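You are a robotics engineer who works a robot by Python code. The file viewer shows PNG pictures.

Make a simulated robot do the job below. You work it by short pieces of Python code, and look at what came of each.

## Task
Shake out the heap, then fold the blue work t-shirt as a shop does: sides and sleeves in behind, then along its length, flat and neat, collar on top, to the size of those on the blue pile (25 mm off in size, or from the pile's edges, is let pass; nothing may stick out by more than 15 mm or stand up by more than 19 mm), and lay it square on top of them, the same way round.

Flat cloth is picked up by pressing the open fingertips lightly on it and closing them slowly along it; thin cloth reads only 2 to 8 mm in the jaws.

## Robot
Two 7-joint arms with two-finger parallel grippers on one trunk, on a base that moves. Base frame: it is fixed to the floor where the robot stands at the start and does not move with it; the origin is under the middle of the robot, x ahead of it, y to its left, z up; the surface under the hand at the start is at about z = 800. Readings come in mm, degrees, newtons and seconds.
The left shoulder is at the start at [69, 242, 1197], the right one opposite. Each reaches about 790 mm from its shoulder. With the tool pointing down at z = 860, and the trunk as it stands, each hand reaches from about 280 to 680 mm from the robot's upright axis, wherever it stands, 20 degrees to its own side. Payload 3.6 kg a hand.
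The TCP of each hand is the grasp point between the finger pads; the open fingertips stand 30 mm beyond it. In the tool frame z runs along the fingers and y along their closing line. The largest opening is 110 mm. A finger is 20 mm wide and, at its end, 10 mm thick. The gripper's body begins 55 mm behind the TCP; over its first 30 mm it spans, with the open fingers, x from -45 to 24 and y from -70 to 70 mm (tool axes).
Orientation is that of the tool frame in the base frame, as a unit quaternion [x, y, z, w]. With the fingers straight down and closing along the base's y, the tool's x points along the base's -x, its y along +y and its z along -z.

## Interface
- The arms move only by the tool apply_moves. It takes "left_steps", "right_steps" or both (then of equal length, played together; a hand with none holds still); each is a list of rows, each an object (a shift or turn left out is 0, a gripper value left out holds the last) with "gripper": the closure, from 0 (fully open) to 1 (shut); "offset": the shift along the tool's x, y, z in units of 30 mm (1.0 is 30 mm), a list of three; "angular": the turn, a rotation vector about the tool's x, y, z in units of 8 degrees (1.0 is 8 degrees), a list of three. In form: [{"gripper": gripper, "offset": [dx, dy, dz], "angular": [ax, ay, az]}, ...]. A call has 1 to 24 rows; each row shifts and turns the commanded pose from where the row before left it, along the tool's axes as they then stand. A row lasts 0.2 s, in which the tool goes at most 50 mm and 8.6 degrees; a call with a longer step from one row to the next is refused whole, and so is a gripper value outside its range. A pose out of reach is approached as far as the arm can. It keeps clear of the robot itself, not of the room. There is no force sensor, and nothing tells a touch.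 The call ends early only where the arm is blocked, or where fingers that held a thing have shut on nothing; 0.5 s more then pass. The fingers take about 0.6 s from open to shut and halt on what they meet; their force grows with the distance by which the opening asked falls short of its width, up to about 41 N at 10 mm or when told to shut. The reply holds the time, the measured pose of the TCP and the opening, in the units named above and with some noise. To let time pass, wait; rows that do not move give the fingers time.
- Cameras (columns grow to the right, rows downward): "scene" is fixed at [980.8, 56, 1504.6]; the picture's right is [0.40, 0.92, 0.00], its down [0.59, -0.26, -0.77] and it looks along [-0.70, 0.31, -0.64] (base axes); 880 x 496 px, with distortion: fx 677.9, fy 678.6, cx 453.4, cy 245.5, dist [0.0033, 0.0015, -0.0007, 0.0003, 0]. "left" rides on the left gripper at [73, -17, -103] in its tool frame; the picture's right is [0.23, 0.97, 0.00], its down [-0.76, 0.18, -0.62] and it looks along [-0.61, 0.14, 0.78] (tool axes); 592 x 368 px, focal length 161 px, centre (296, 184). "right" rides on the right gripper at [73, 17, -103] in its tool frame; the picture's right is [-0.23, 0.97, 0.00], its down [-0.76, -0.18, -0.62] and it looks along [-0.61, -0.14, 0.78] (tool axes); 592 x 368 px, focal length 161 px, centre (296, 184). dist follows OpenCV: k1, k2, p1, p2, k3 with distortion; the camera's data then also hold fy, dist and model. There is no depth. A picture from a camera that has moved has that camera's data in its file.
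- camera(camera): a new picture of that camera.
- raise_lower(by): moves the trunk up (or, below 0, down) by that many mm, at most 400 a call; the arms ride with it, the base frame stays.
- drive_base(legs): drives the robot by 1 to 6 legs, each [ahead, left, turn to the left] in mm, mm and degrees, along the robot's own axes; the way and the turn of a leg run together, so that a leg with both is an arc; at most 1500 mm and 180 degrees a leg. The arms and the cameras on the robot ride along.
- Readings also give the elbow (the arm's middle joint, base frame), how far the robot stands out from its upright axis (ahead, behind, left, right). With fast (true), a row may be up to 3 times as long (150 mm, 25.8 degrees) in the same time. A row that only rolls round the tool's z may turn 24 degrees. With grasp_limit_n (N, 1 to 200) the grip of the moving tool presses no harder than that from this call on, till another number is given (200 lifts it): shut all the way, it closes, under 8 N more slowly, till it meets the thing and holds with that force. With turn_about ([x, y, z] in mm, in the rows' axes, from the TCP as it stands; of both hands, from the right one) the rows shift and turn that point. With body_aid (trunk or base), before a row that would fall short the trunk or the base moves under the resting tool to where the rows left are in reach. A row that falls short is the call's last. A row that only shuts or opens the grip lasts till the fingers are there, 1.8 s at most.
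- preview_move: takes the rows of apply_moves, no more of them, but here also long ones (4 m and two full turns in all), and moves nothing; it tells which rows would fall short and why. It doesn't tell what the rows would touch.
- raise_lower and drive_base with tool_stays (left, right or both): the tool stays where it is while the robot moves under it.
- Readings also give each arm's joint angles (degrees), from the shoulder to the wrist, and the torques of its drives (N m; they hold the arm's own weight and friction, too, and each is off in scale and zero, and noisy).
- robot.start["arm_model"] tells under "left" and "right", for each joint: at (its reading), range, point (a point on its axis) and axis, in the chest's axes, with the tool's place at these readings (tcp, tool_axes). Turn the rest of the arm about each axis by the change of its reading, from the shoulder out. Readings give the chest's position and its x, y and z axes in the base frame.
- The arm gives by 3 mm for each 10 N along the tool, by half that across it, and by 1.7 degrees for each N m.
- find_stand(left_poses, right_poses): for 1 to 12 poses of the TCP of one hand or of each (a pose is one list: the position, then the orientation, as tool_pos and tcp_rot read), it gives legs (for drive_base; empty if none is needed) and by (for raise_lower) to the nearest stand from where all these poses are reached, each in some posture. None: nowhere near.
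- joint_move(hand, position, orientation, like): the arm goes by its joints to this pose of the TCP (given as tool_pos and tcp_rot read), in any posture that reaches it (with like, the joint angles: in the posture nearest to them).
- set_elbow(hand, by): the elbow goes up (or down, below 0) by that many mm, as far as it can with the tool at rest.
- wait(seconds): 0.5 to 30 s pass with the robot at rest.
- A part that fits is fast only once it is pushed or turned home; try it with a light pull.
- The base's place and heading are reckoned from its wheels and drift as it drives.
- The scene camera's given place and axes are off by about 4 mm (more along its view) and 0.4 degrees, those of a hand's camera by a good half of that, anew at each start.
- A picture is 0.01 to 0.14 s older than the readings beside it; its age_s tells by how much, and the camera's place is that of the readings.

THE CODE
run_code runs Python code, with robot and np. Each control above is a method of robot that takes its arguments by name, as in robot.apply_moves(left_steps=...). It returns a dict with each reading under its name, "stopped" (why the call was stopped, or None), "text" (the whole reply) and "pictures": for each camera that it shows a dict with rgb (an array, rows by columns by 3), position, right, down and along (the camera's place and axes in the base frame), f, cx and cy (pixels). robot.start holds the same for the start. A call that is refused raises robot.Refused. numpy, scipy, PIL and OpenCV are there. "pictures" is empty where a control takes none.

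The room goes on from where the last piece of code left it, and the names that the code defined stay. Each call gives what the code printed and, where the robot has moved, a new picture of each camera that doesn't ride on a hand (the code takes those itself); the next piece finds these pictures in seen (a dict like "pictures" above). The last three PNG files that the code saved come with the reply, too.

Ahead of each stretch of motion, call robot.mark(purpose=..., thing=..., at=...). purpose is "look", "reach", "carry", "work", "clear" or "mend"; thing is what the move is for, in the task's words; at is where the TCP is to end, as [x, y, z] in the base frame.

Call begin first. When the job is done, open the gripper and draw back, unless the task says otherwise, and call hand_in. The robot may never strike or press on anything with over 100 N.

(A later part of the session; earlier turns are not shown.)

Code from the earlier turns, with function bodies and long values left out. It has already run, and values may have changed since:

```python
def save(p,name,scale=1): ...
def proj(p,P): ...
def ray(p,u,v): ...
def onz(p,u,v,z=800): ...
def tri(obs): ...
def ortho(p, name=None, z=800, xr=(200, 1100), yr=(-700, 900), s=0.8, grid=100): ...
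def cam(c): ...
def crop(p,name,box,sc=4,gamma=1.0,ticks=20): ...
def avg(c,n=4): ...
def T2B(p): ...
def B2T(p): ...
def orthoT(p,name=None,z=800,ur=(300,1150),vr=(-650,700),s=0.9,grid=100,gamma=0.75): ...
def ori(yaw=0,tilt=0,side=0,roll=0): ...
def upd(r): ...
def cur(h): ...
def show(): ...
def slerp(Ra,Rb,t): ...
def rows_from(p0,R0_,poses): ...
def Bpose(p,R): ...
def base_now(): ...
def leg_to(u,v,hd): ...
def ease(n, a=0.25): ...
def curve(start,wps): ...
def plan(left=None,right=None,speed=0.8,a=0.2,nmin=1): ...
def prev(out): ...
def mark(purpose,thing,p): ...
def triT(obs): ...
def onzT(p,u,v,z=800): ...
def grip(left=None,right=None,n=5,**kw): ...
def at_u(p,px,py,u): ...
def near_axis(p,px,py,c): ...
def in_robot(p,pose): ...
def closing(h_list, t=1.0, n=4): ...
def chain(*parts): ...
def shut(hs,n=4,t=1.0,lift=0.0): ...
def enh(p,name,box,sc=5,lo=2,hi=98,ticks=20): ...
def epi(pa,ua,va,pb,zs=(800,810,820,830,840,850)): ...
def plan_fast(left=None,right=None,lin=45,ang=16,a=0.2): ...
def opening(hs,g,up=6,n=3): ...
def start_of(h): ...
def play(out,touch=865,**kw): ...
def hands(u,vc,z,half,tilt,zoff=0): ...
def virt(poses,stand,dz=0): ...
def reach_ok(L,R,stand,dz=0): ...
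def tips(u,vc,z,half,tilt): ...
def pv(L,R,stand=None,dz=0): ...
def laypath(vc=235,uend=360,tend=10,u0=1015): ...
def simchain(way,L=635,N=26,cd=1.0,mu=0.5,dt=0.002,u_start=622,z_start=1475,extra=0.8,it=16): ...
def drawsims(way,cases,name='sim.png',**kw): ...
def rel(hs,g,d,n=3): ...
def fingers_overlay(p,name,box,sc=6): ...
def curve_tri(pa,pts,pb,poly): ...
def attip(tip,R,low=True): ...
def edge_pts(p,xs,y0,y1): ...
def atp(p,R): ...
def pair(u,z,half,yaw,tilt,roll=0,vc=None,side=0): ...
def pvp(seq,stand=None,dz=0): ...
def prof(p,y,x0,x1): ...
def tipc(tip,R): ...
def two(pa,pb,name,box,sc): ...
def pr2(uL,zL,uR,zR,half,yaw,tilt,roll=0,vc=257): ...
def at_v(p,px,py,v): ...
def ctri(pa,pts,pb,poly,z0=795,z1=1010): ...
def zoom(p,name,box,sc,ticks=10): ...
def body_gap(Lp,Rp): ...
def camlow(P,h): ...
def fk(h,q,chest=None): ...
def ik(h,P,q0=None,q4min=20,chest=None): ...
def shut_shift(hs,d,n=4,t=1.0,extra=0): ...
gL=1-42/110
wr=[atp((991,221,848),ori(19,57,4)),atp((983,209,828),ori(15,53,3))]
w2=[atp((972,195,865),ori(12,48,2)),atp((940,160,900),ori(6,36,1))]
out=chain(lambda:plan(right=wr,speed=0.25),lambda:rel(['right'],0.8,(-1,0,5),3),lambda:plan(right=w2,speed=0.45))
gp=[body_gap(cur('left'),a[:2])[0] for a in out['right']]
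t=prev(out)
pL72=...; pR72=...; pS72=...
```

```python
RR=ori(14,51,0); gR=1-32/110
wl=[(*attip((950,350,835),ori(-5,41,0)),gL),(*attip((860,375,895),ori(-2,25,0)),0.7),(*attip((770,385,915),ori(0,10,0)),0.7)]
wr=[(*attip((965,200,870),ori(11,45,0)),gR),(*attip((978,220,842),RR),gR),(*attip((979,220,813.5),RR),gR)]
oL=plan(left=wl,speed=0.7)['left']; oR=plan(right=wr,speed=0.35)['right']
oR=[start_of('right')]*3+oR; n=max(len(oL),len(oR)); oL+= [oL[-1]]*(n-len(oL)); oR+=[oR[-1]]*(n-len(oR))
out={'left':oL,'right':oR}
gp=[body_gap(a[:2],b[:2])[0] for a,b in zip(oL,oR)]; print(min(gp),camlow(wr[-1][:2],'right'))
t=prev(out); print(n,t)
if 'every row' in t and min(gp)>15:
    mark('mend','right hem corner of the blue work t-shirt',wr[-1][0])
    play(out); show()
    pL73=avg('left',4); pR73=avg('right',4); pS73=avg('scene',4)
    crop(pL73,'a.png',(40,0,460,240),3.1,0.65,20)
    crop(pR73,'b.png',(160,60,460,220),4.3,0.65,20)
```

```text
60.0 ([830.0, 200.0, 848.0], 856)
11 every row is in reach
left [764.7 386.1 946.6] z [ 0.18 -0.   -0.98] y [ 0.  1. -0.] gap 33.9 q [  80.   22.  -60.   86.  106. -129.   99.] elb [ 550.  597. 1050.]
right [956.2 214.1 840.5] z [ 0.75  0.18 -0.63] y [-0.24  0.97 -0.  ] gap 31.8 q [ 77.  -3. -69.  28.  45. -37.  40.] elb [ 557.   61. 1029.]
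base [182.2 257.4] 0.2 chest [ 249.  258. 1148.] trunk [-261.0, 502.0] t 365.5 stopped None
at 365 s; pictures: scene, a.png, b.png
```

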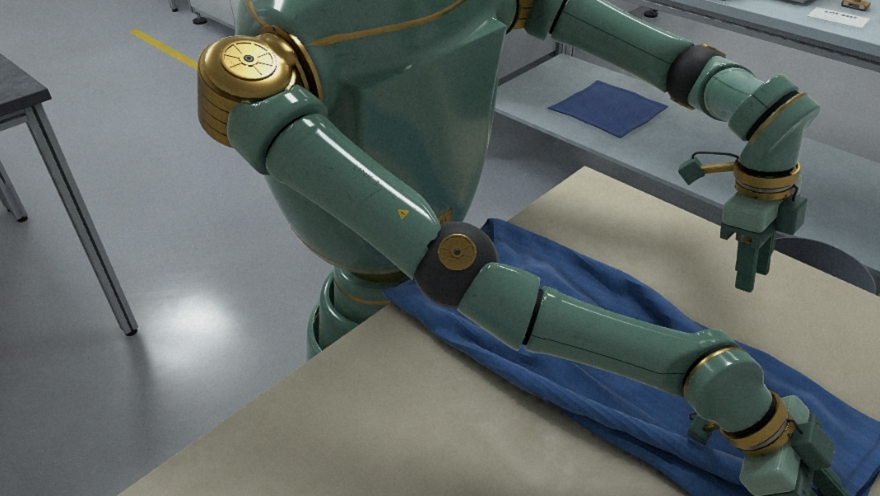

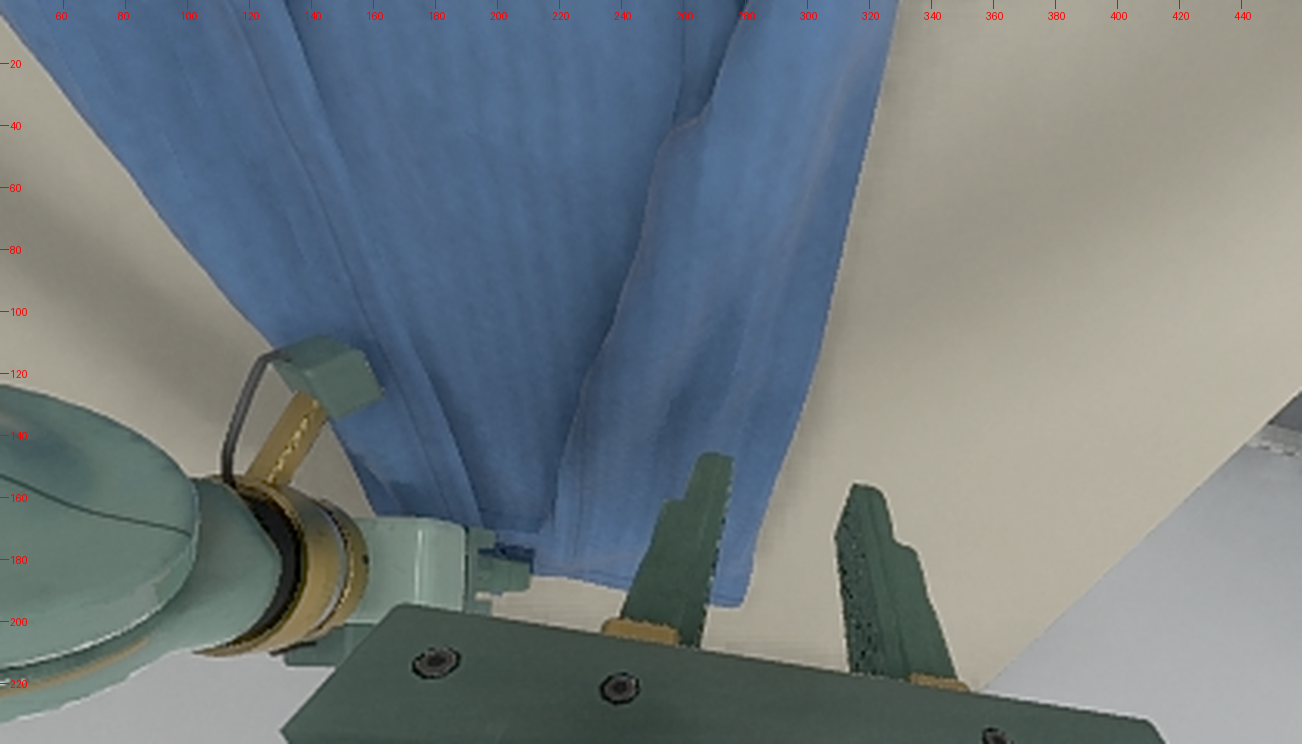

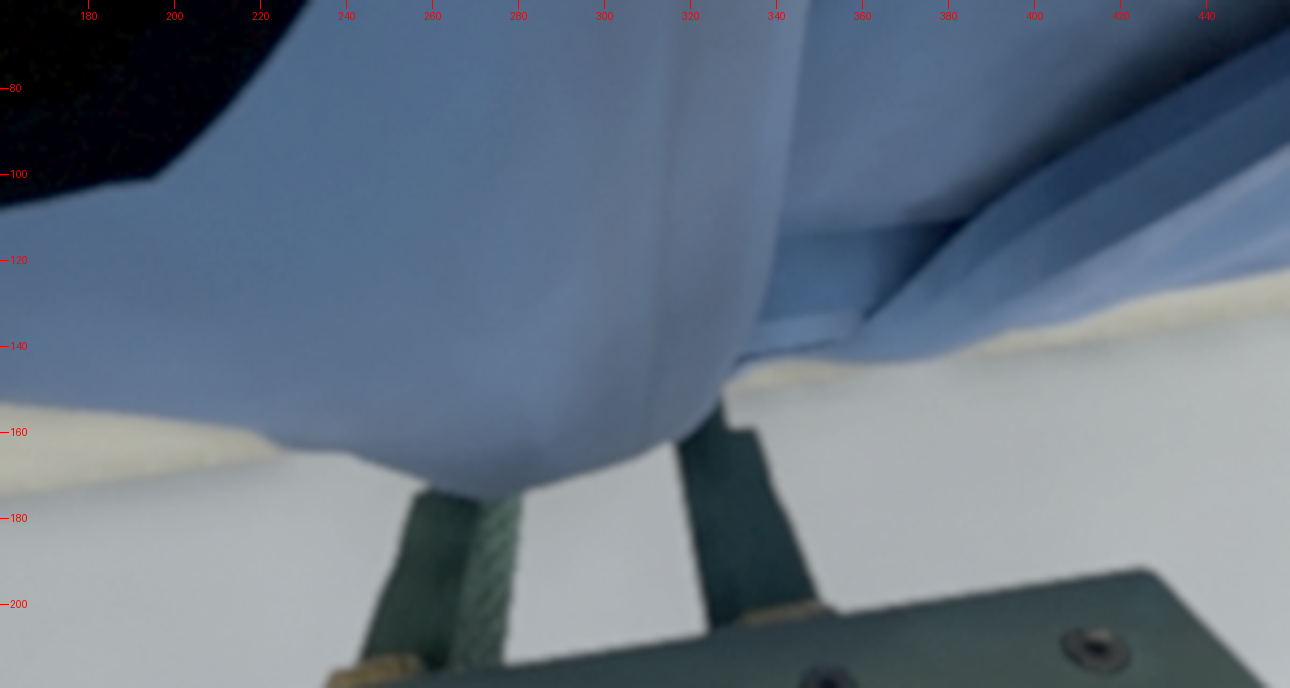

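```python
orthoT(pL73,'c.png',z=808,ur=(640,1020),vr=(50,460),s=2.6,grid=50)
w=[atp((974,196,850),ori(12,50,0)),atp((972,160,888),ori(8,48,0)),atp((970,118,898),ori(4,46,0))]
out=chain(lambda:shut_shift(['right'],(3,-11,0),4,1.0,2),lambda:plan(right=w,speed=0.3))
t=prev(out); print(len(out['right']),t)
if 'every row' in t:
    mark('mend','right side of the blue work t-shirt',w[-1][0])
    play(out); show()
    pL74=avg('left',4); pR74=avg('right',4); pS74=avg('scene',4)
    crop(pL74,'a.png',(20,0,340,220),4,0.65,20)
    crop(pR74,'b.png',(160,0,500,200),3.8,0.65,20)
```

```text
15 every row is in reach
left [764.7 386.2 946.5] z [ 0.18 -0.   -0.98] y [ 0.  1. -0.] gap 33.9 q [  80.   22.  -60.   86.  106. -129.   99.] elb [ 550.  597. 1050.]
right [954.7 116.2 918.3] z [ 0.72  0.05 -0.69] y [-0.07  1.   -0.  ] gap 3.1 q [ 80.  14. -64.  53.  52. -64.  55.] elb [ 563.  -32. 1046.]
base [182.2 257.4] 0.2 chest [ 249.  258. 1147.] trunk [-261.0, 502.0] t 368.9 stopped None
at 369 s; pictures: scene, c.png, a.png, b.png
```

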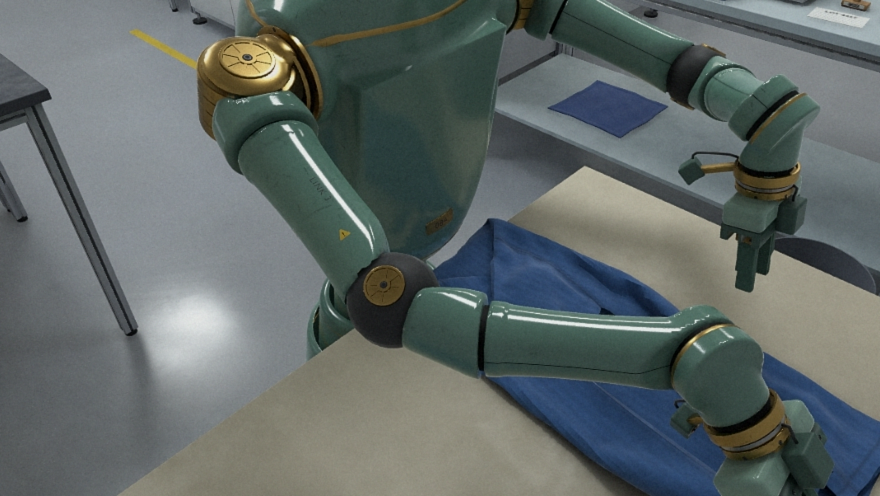

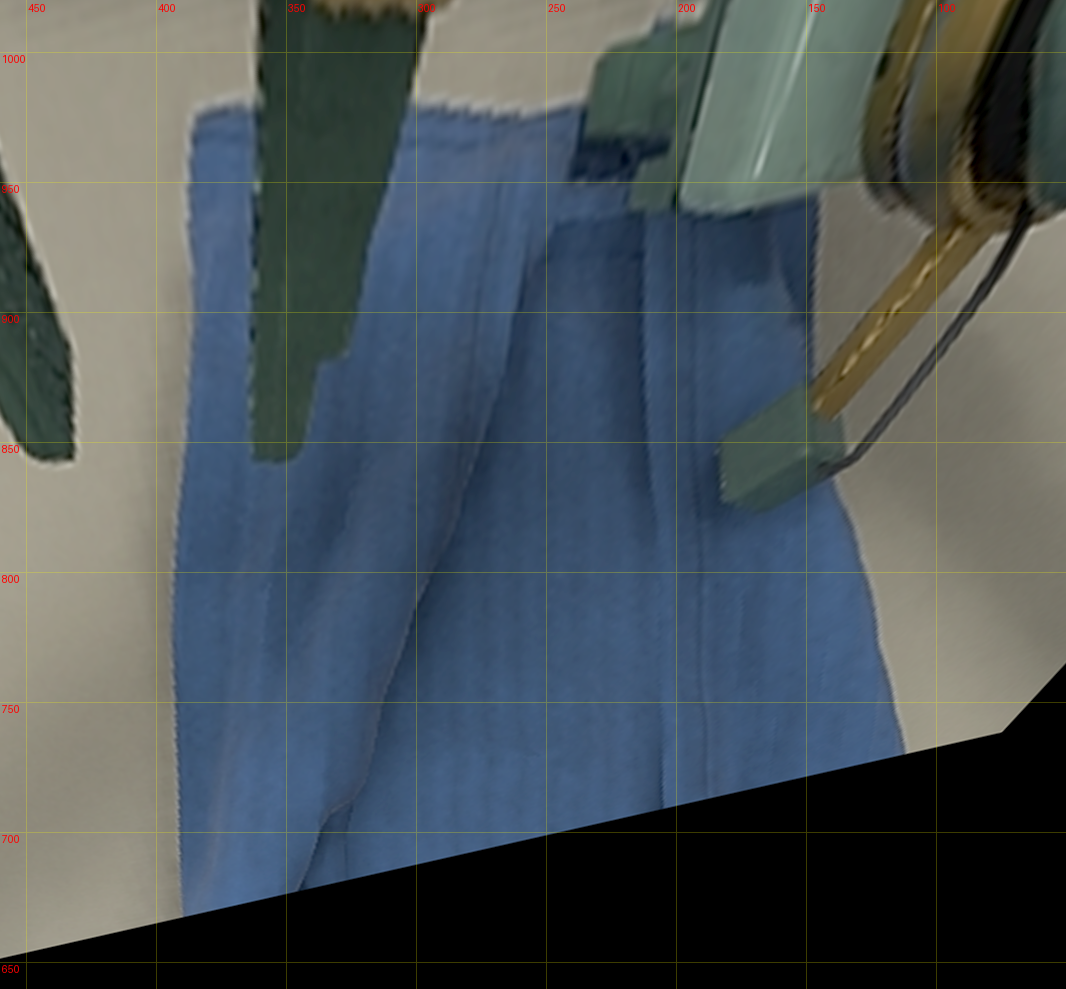

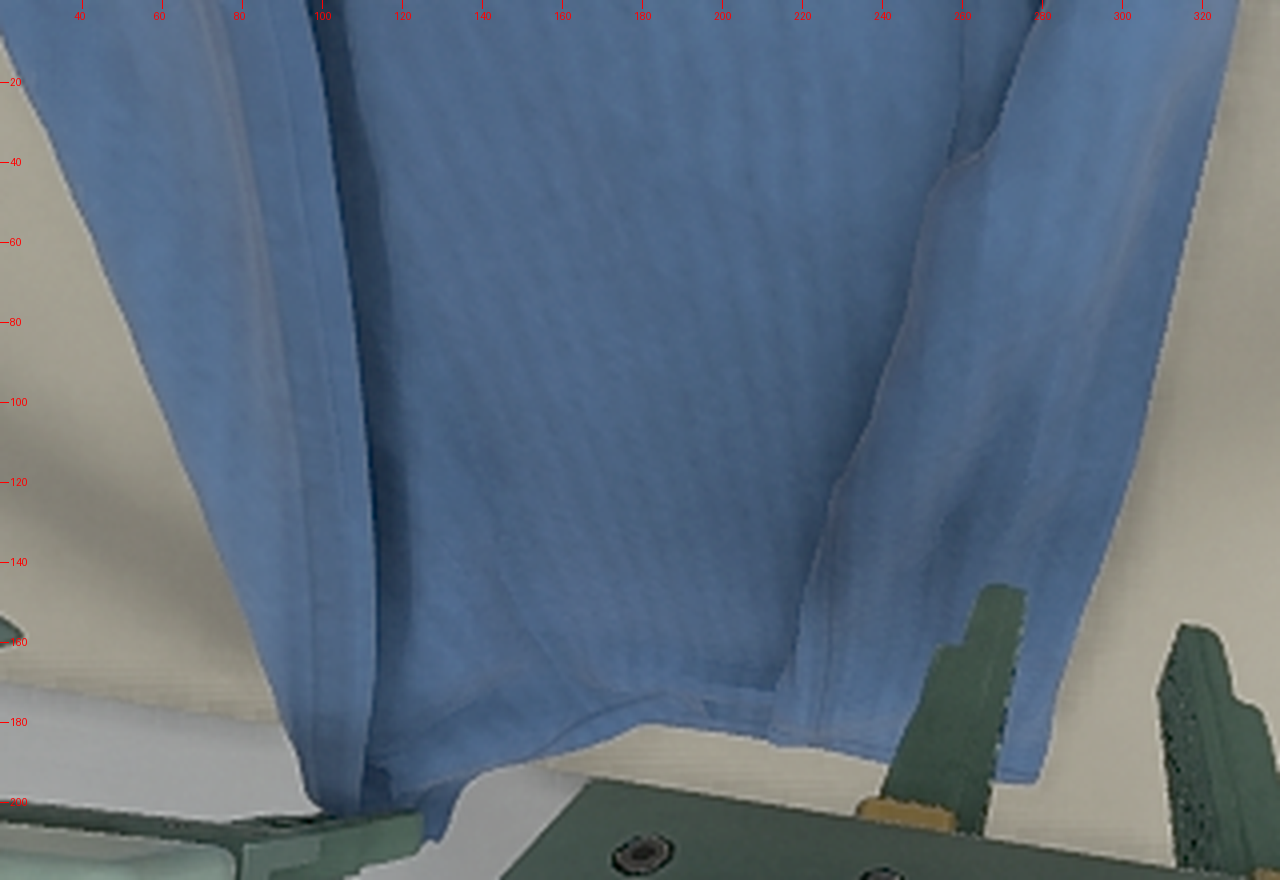

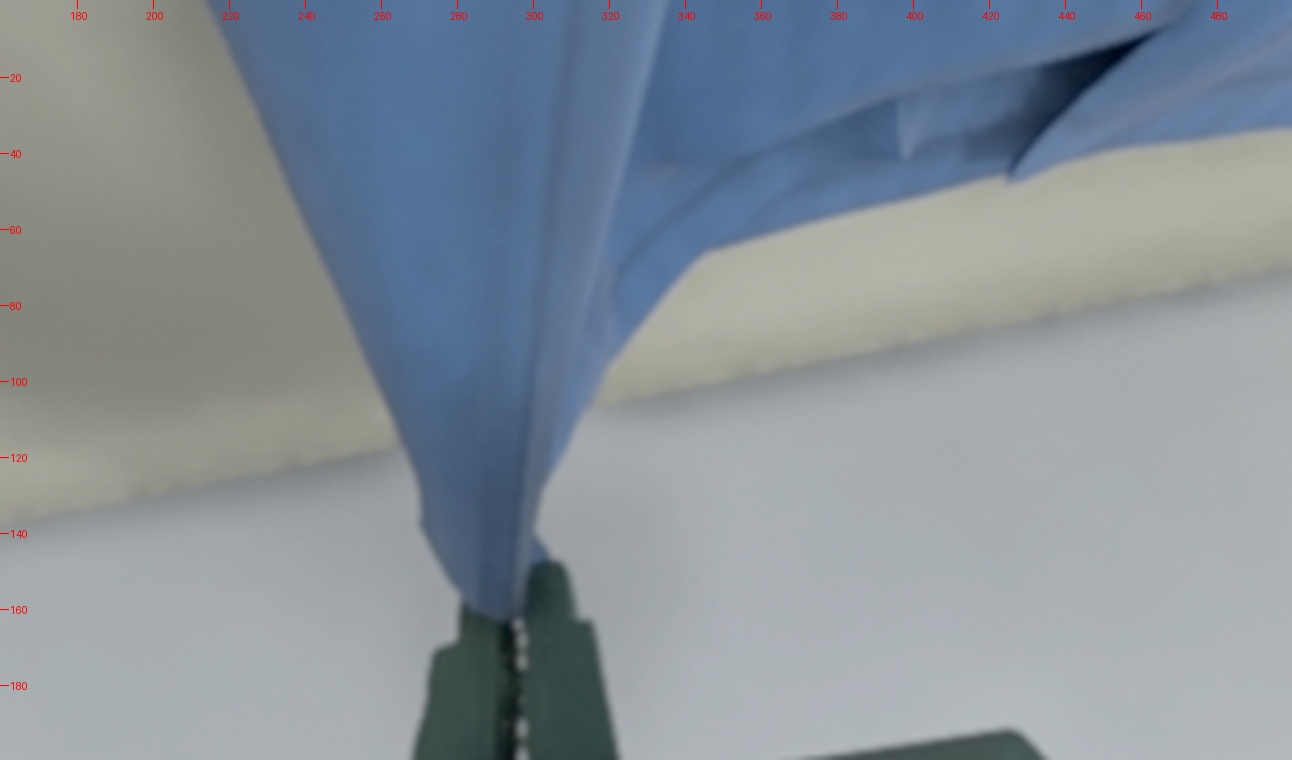

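```python
r=ctri(pR74,[(425,46),(380,56),(346,65),(333,80),(320,95),(311,111),(303,127),(300,140)],pL74,[(214,186),(181,181),(168,185),(155,189),(140,192),(134,197),(129,210)],795,920)
print(r)
P=np.array([x[0] for x in r]); print(np.cumsum(np.linalg.norm(np.diff(P,axis=0),axis=1)).round())
orthoT(pS74,'a.png',z=806,ur=(300,1050),vr=(-50,560),s=1.3,grid=50)
```

```text
[([921.0, 203.0, 862.0], 0.2), ([943.0, 191.0, 844.0], 0.2), ([969.0, 176.0, 824.0], 0.1), ([970.0, 162.0, 835.0], 0.2), ([970.0, 148.0, 846.0], 0.2), ([960.0, 137.0, 866.0], 0.0), ([968.0, 128.0, 874.0], 0.1), ([980.0, 124.0, 881.0], 0.2)]
[ 31.  67.  85. 103. 127. 142. 156.]
at 369 s; pictures: a.png
```

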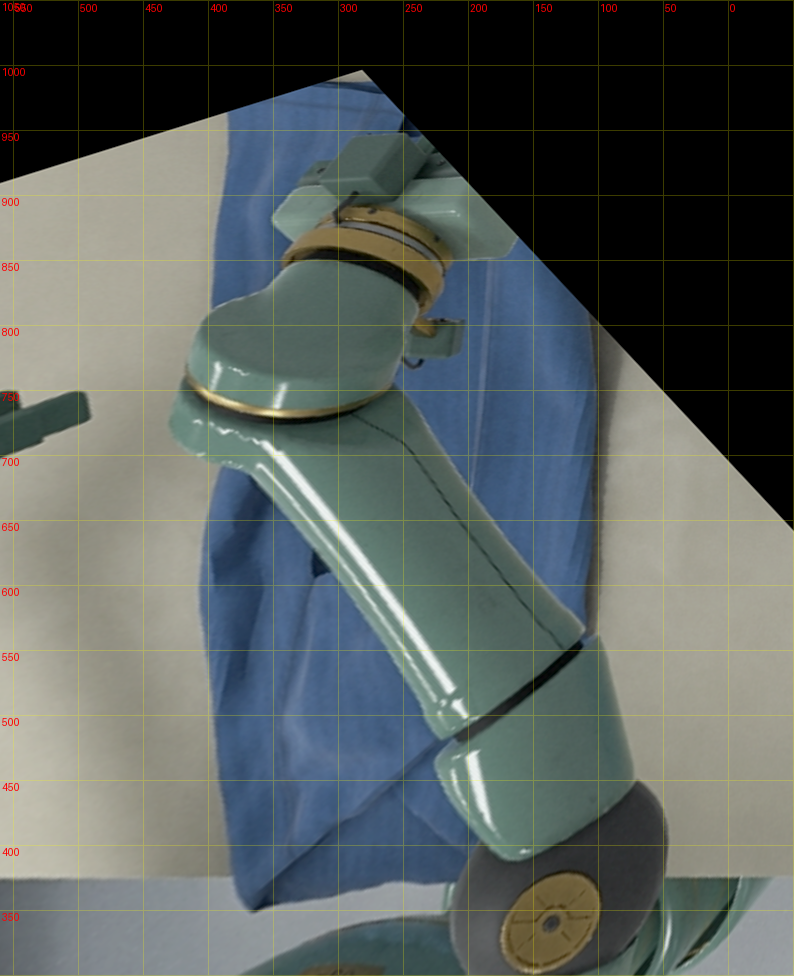

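```python
wr=[atp((975,121,872),ori(5,47,1)),atp((979,148,860),ori(8,49,3)),atp((980,172,840),ori(10,50,5)),atp((974,176,823),ori(10,50,5))]
w2=[atp((962,172,868),ori(8,44,2)),atp((870,150,905),ori(3,26,0)),atp((770,130,915),ori(0,10,0))]
out=chain(lambda:plan(right=wr,speed=0.22),lambda:rel(['right'],0.78,(-1,0,5),3),lambda:plan(right=w2,speed=0.7))
gp=[body_gap(cur('left'),a[:2])[0] for a in out['right']]; print(min(gp))
t=prev(out); print(len(out['right']),t)
if 'every row' in t and min(gp)>15:
    mark('work','right side of the blue work t-shirt',wr[-1][0])
    play(out); show()
    pL75=avg('left',4); pR75=avg('right',4); pS75=avg('scene',4)
    orthoT(pL75,'a.png',z=808,ur=(640,1020),vr=(50,460),s=2.6,grid=50)
    orthoT(pR75,'b.png',z=811,ur=(640,1020),vr=(50,460),s=2.6,grid=50)
    orthoT(pS75,'c.png',z=806,ur=(300,1050),vr=(-50,560),s=1.3,grid=50)
```

```text
98.0
21 every row is in reach
left [764.6 386.  946.5] z [ 0.18 -0.   -0.98] y [ 0.  1. -0.] gap 33.9 q [  80.   22.  -60.   86.  106. -129.   99.] elb [ 549.  596. 1051.]
right [769.4 130.4 941.1] z [ 0.17  0.   -0.99] y [-0.  1.  0.] gap 24.1 q [  82.   24.  -65.   85.  106. -124.   96.] elb [ 554.  -85. 1062.]
base [182.2 257.4] 0.2 chest [ 249.  258. 1148.] trunk [-261.0, 502.0] t 374.0 stopped None
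at 374 s; pictures: scene, a.png, b.png, c.png
```

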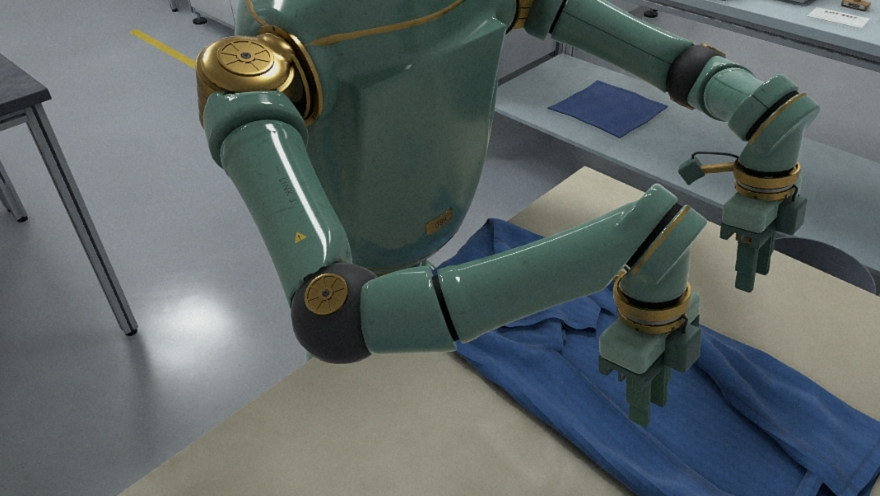

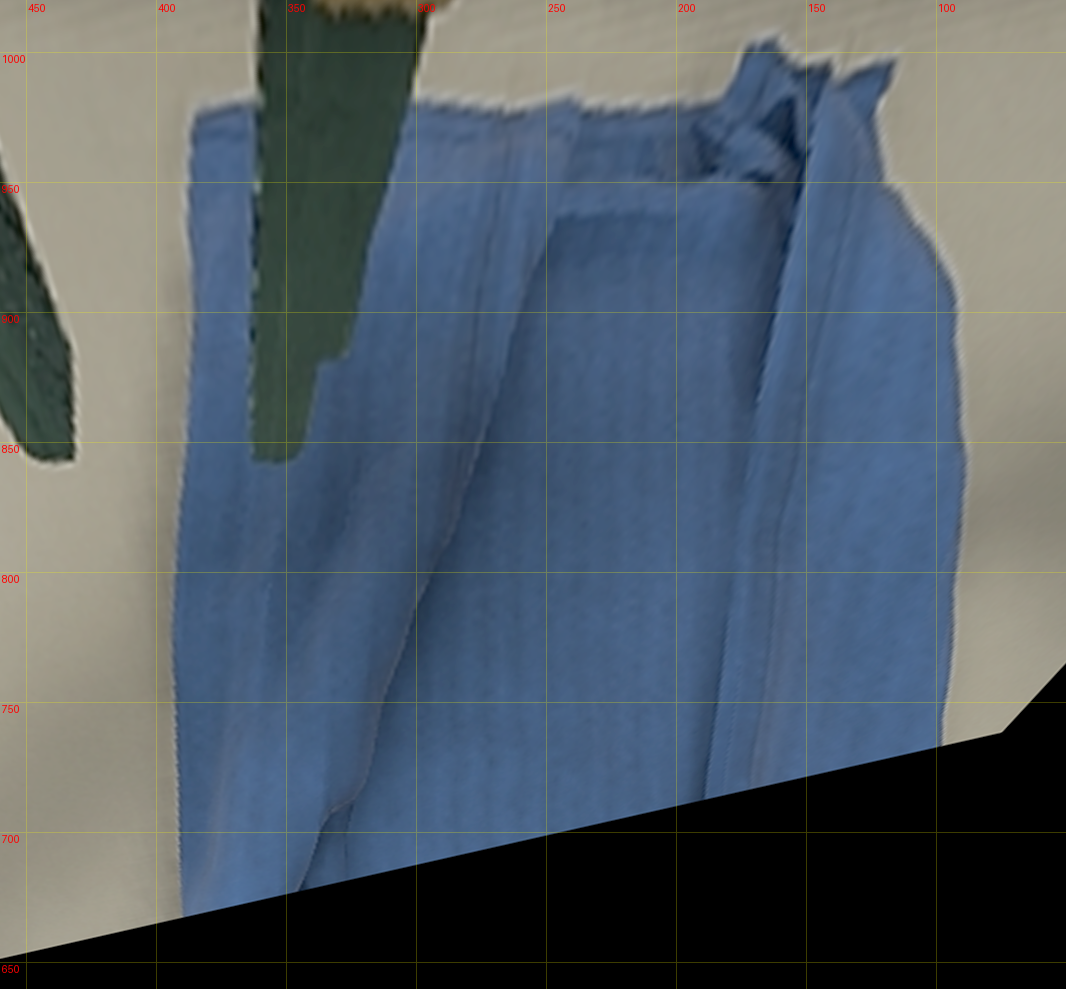

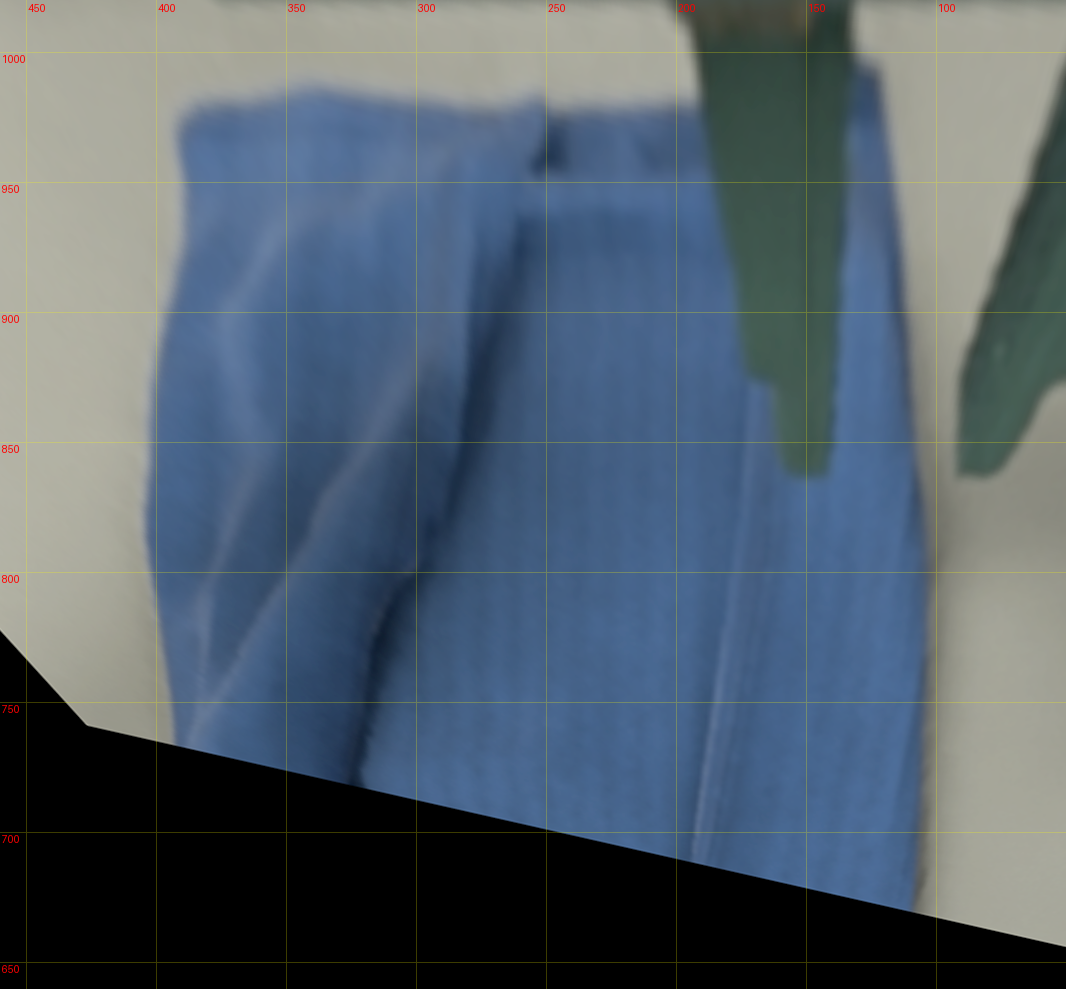

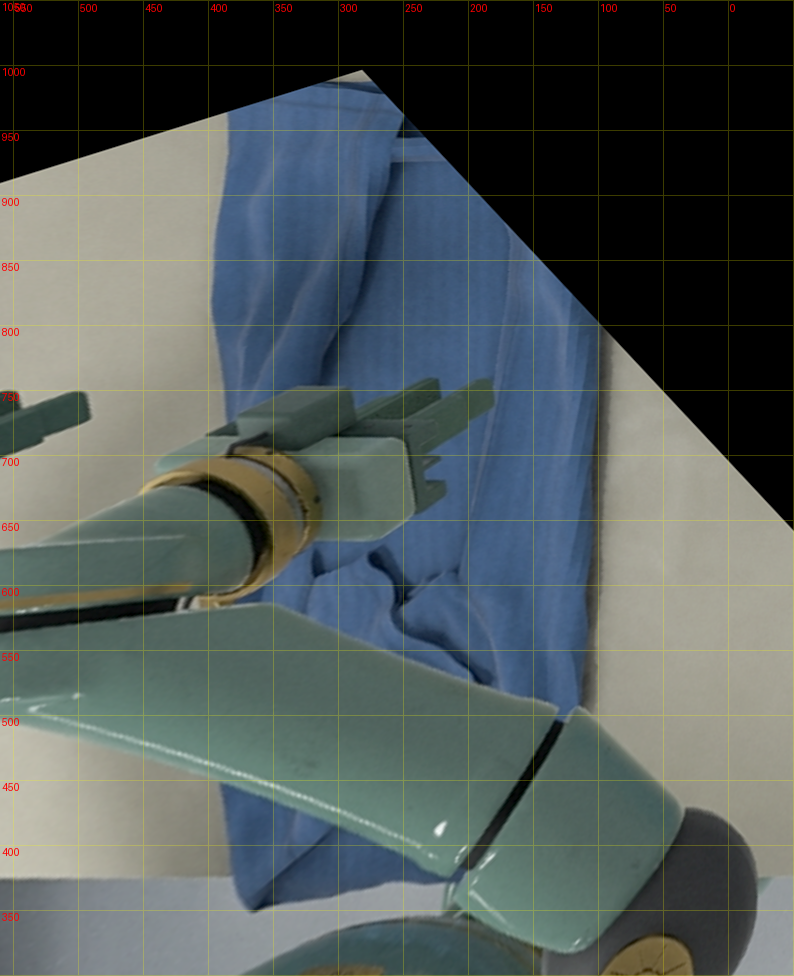

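```python
crop(pL75,'a.png',(60,0,340,210),4.6,0.6,20)
crop(pR75,'b.png',(240,0,560,210),4.1,0.6,20)
zoom(pS75,'c.png',(520,280,880,496),3.7,20)
```

```text
at 374 s; pictures: a.png, b.png, c.png
```

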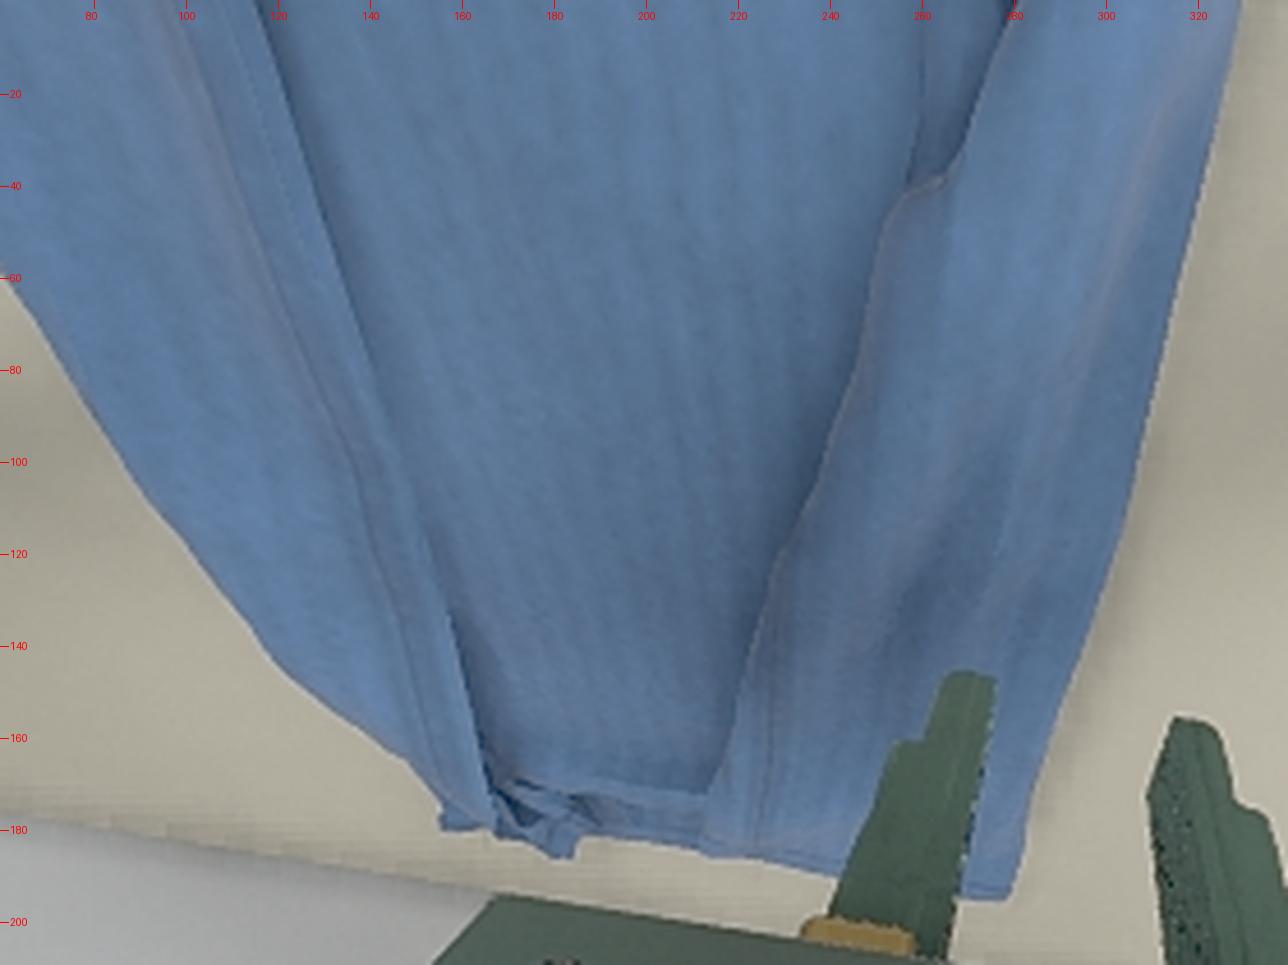

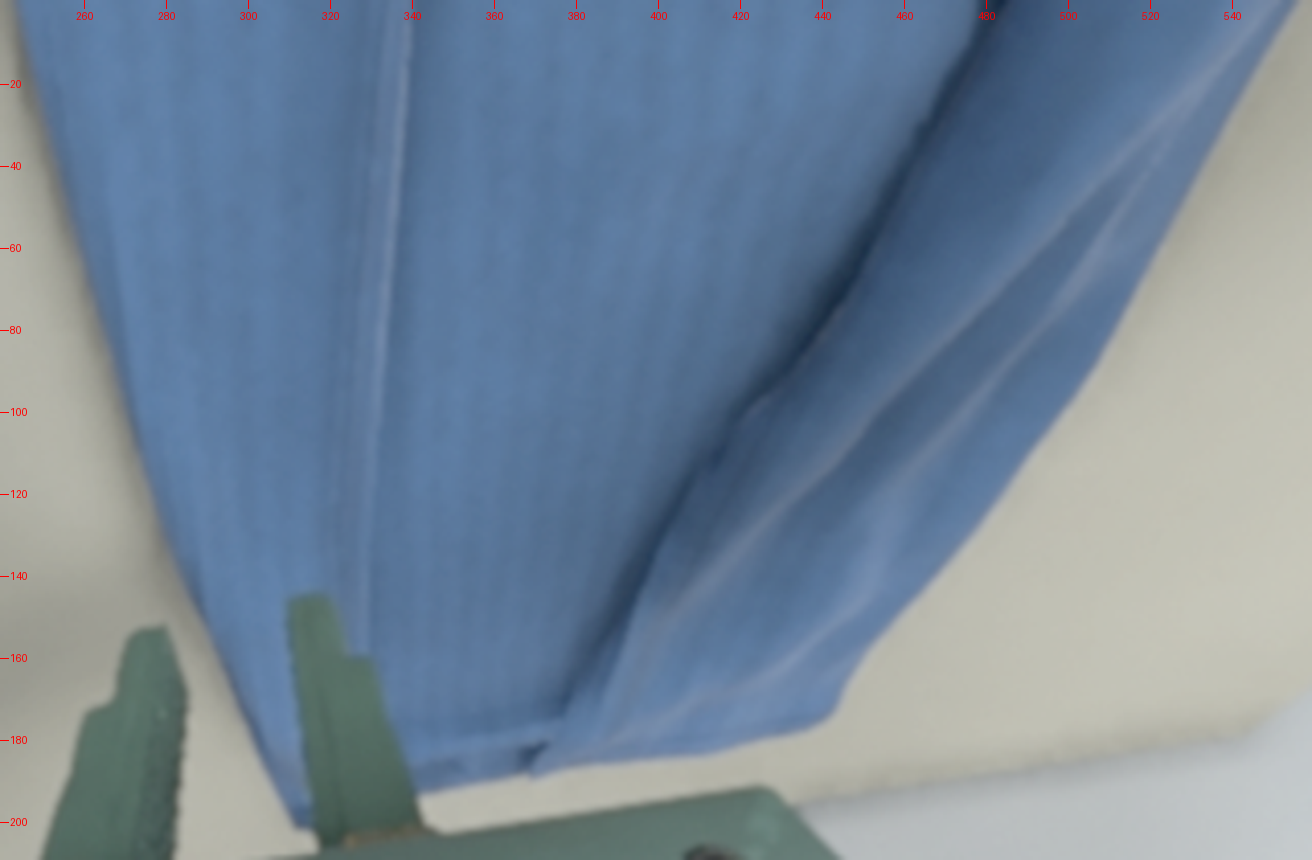

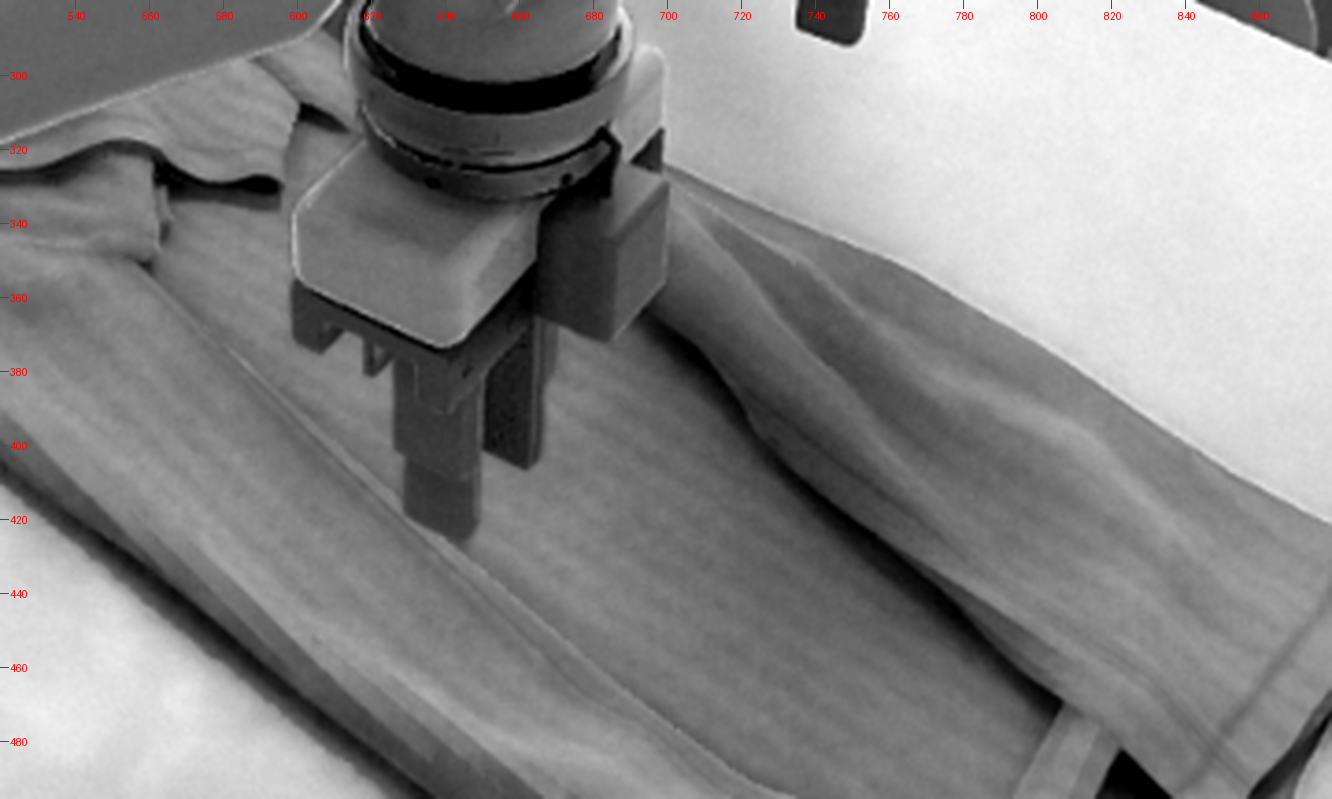

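```python
RL=ori(0,8,-3); RR=ori(0,2,3); gL=1-36/110; gR=1-32/110
wl=[(*attip((742,338,860),ori(0,9,-2)),gL),(*attip((735,328,835),RL),gL),(*attip((735,328,808),RL),gL)]
wr=[(*attip((690,175,865),ori(0,4,2)),gR),(*attip((668,190,838),RR),gR),(*attip((668,190,810),RR),gR)]
def full_gap(Lp,Rp):
    def pts(P,h):
        p,R=P[0],P[1]; g=[[x,y,z] for x in np.linspace(-45,24,6) for y in np.linspace(-70,70,11) for z in(-55,-70,-85,-110)]
        g+=[[x,y,z] for x in(-75,-60) for y in(-30,0,30) for z in(-70,-100,-130)]
        s=-17 if h=='left' else 17
        g+=[[73+a,s+b,-103+c] for a in(-16,16) for b in(-16,16) for c in(-16,16)]
        g+=[[45*np.cos(t),45*np.sin(t),z] for t in np.linspace(0,6.28,13) for z in(-130,-160,-190)]
        return p+np.array(g)@R.T
    a,b=pts(Lp,'left'),pts(Rp,'right'); return float(np.min(np.linalg.norm(a[:,None]-b[None],axis=2)).round())
out=plan(left=wl,right=wr,speed=0.5)
gp=[full_gap(a,b) for a,b in zip(out['left'],out['right'])]; print(gp)
print(full_gap(atp((735,308,825),ori(0,10,-17)),atp((668,210,825),ori(0,0,17))))
t=prev(out); print(len(out['right']),t)
```

```text
[105.0, 78.0, 53.0, 31.0, 10.0, 10.0, 9.0]
12.0
7 every row is in reach
at 374 s; pictures: scene
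```

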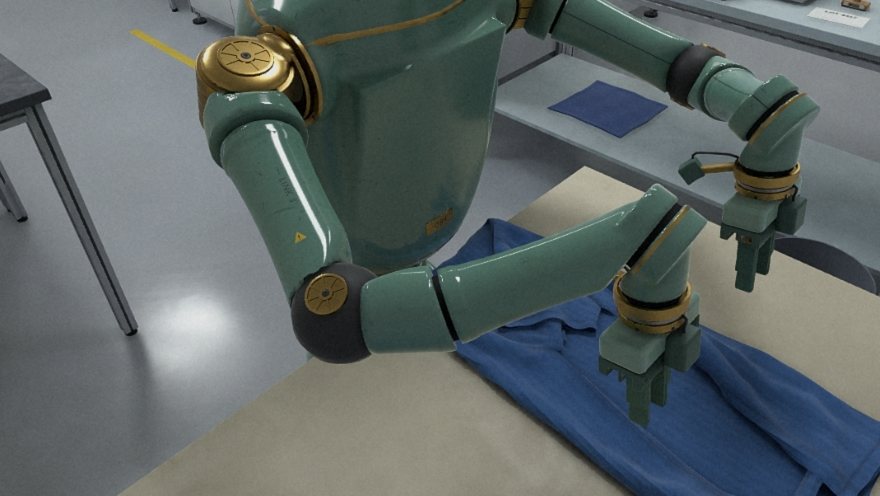

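```python
RL=ori(0,0,-4); RR=ori(0,16,3)
wl=[(*attip((745,340,862),ori(0,2,-3)),gL),(*attip((740,328,835),RL),gL),(*attip((740,328,808),RL),gL)]
wr=[(*attip((690,172,865),ori(0,14,2)),gR),(*attip((670,190,838),RR),gR),(*attip((670,190,810),RR),gR)]
out=plan(left=wl,right=wr,speed=0.5)
gp=[full_gap(a,b) for a,b in zip(out['left'],out['right'])]; print(gp)
print(full_gap(atp((740,308,825),ori(0,0,-15)),atp((668,210,825),ori(0,16,15))))
t=prev(out); print(len(out['right']),t)
if 'every row' in t and min(gp)>20:
    mark('reach','sides of the blue work t-shirt',wr[-1][0])
    play(out); show()
    pL76=avg('left',4); pR76=avg('right',4); pS76=avg('scene',4)
    crop(pL76,'a.png',(160,40,460,220),4.3,0.65,20)
    crop(pR76,'b.png',(160,40,460,220),4.3,0.65,20)
```

```text
[106.0, 83.0, 59.0, 37.0, 26.0, 29.0, 29.0]
33.0
7 every row is in reach
left [739.9 329.5 839.1] z [-0.   -0.07 -1.  ] y [-0.    1.   -0.07] gap 37.1 q [  69.   13.  -61.   75.   98. -120.   92.] elb [538. 549. 995.]
right [661.8 188.3 842.1] z [ 0.27  0.05 -0.96] y [-0.01  1.    0.05] gap 31.1 q [  67.   26.  -73.  109.   84. -114.  113.] elb [518. -93. 987.]
base [182.2 257.4] 0.2 chest [ 249.  258. 1147.] trunk [-261.0, 502.0] t 375.8 stopped None
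at 376 s; pictures: scene, a.png, b.png
```

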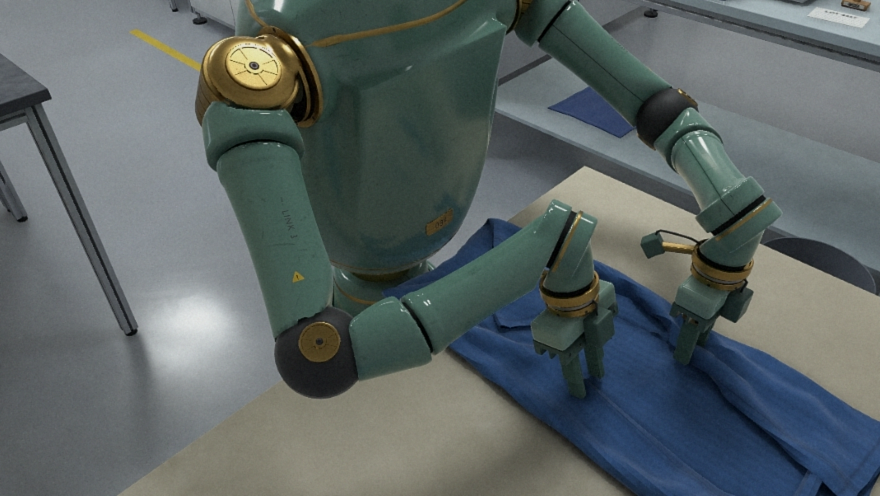

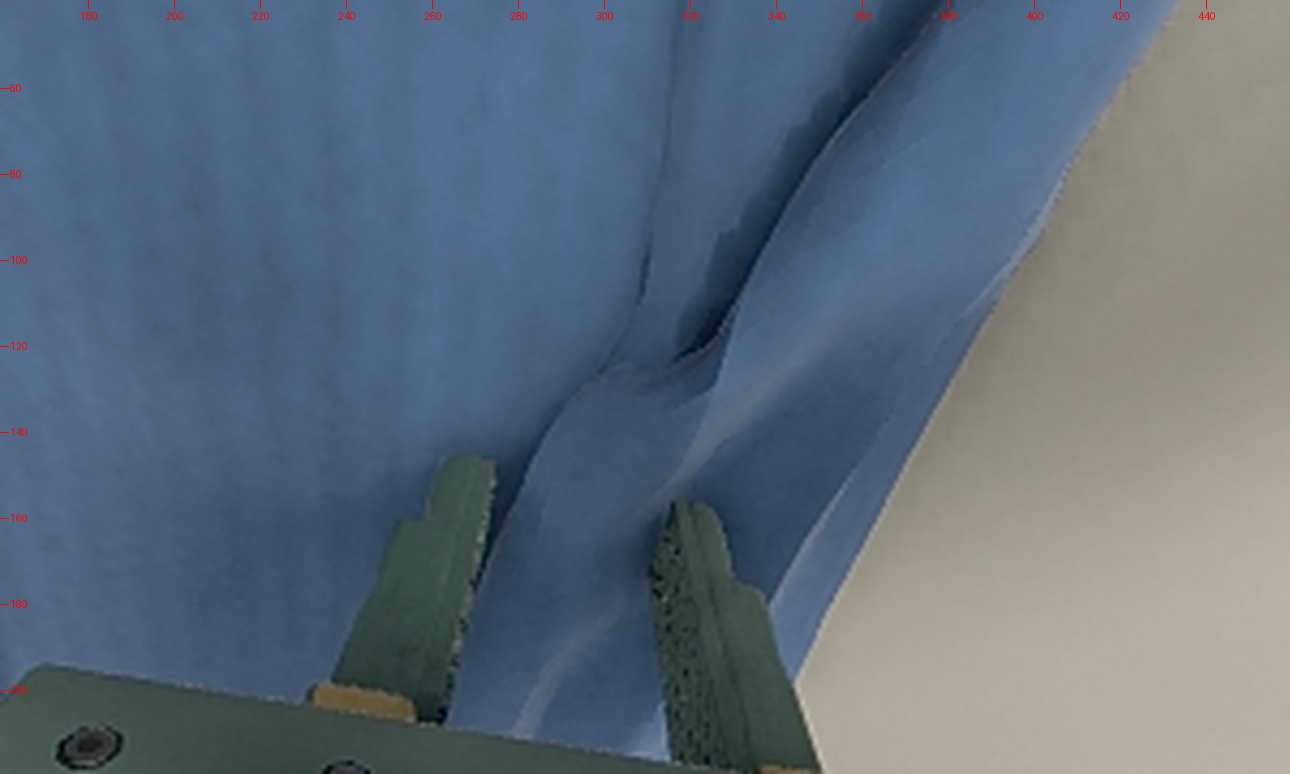

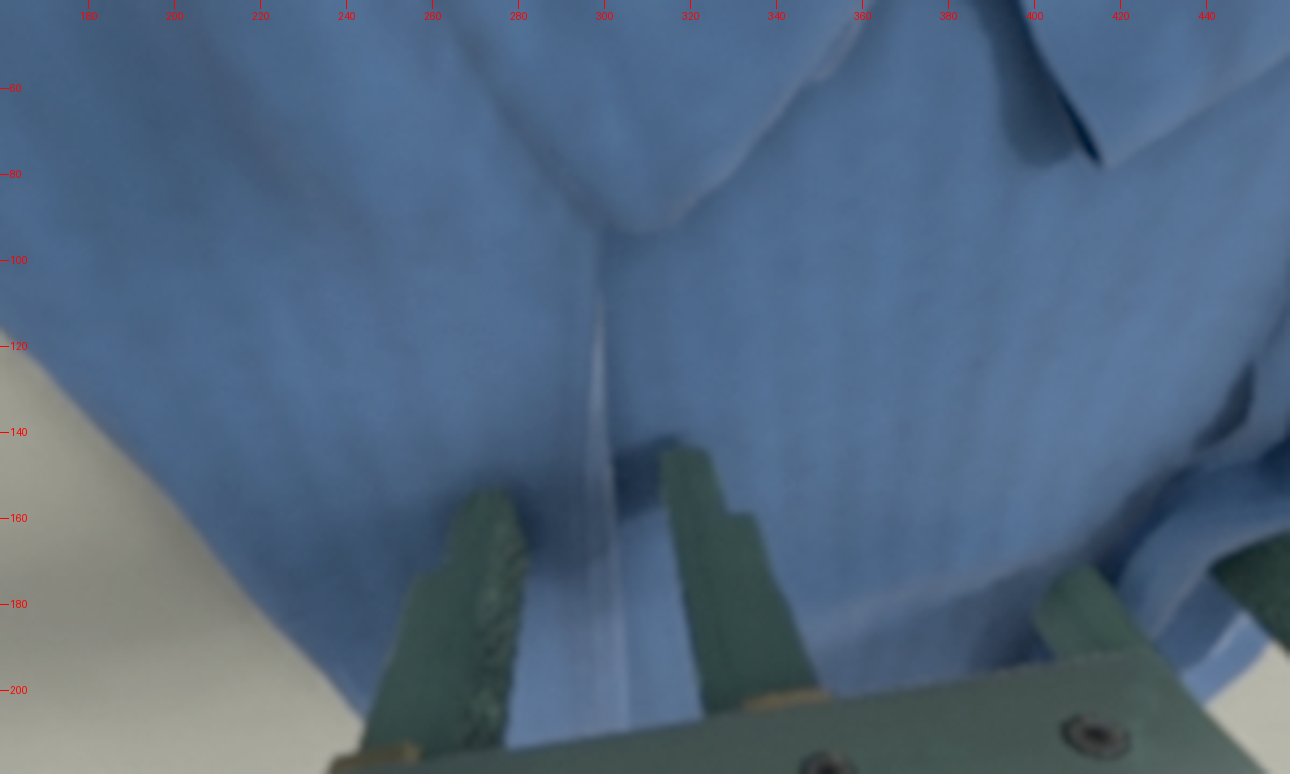

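```python
wl=[atp((737,335,835),ori(0,0,-8)),atp((737,303,832),ori(0,0,-15))]
wr=[atp((666,185,836),ori(0,16,8)),atp((666,214,834),ori(0,16,15))]
out=chain(lambda:rel(['right'],gR,(0,0,-1.5),1),lambda:shut_shift(['left','right'],{'left':(0,14,0),'right':(0,-13,0)},4,1.0,2),lambda:plan(left=wl,right=wr,speed=0.22))
gp=[full_gap(a,b) for a,b in zip(out['left'],out['right'])]; print(min(gp))
t=prev(out); print(len(out['right']),t)
if 'every row' in t and min(gp)>20:
    mark('work','sides of the blue work t-shirt',wr[-1][0])
    play(out); show()
    pL77=avg('left',4); pR77=avg('right',4); pS77=avg('scene',4)
    crop(pL77,'a.png',(100,0,500,220),3.3,0.65,20)
    crop(pR77,'b.png',(100,0,500,220),3.3,0.65,20)
    orthoT(pS77,'c.png',z=806,ur=(300,1050),vr=(-50,560),s=1.3,grid=50)
```

```text
29.0
14 every row is in reach
left [740.8 309.  857. ] z [-0.   -0.26 -0.97] y [ 0.    0.97 -0.26] gap 3.5 q [  68.   14.  -55.   77.  100. -113.   87.] elb [534. 554. 989.]
right [663.7 207.3 859. ] z [ 0.26  0.26 -0.93] y [-0.07  0.97  0.25] gap 2.4 q [  64.   28.  -67.  111.   82. -103.  102.] elb [ 507. -105.  979.]
base [182.2 257.4] 0.2 chest [ 249.  258. 1147.] trunk [-261.0, 502.0] t 379.0 stopped None
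at 379 s; pictures: scene, a.png, b.png, c.png
```

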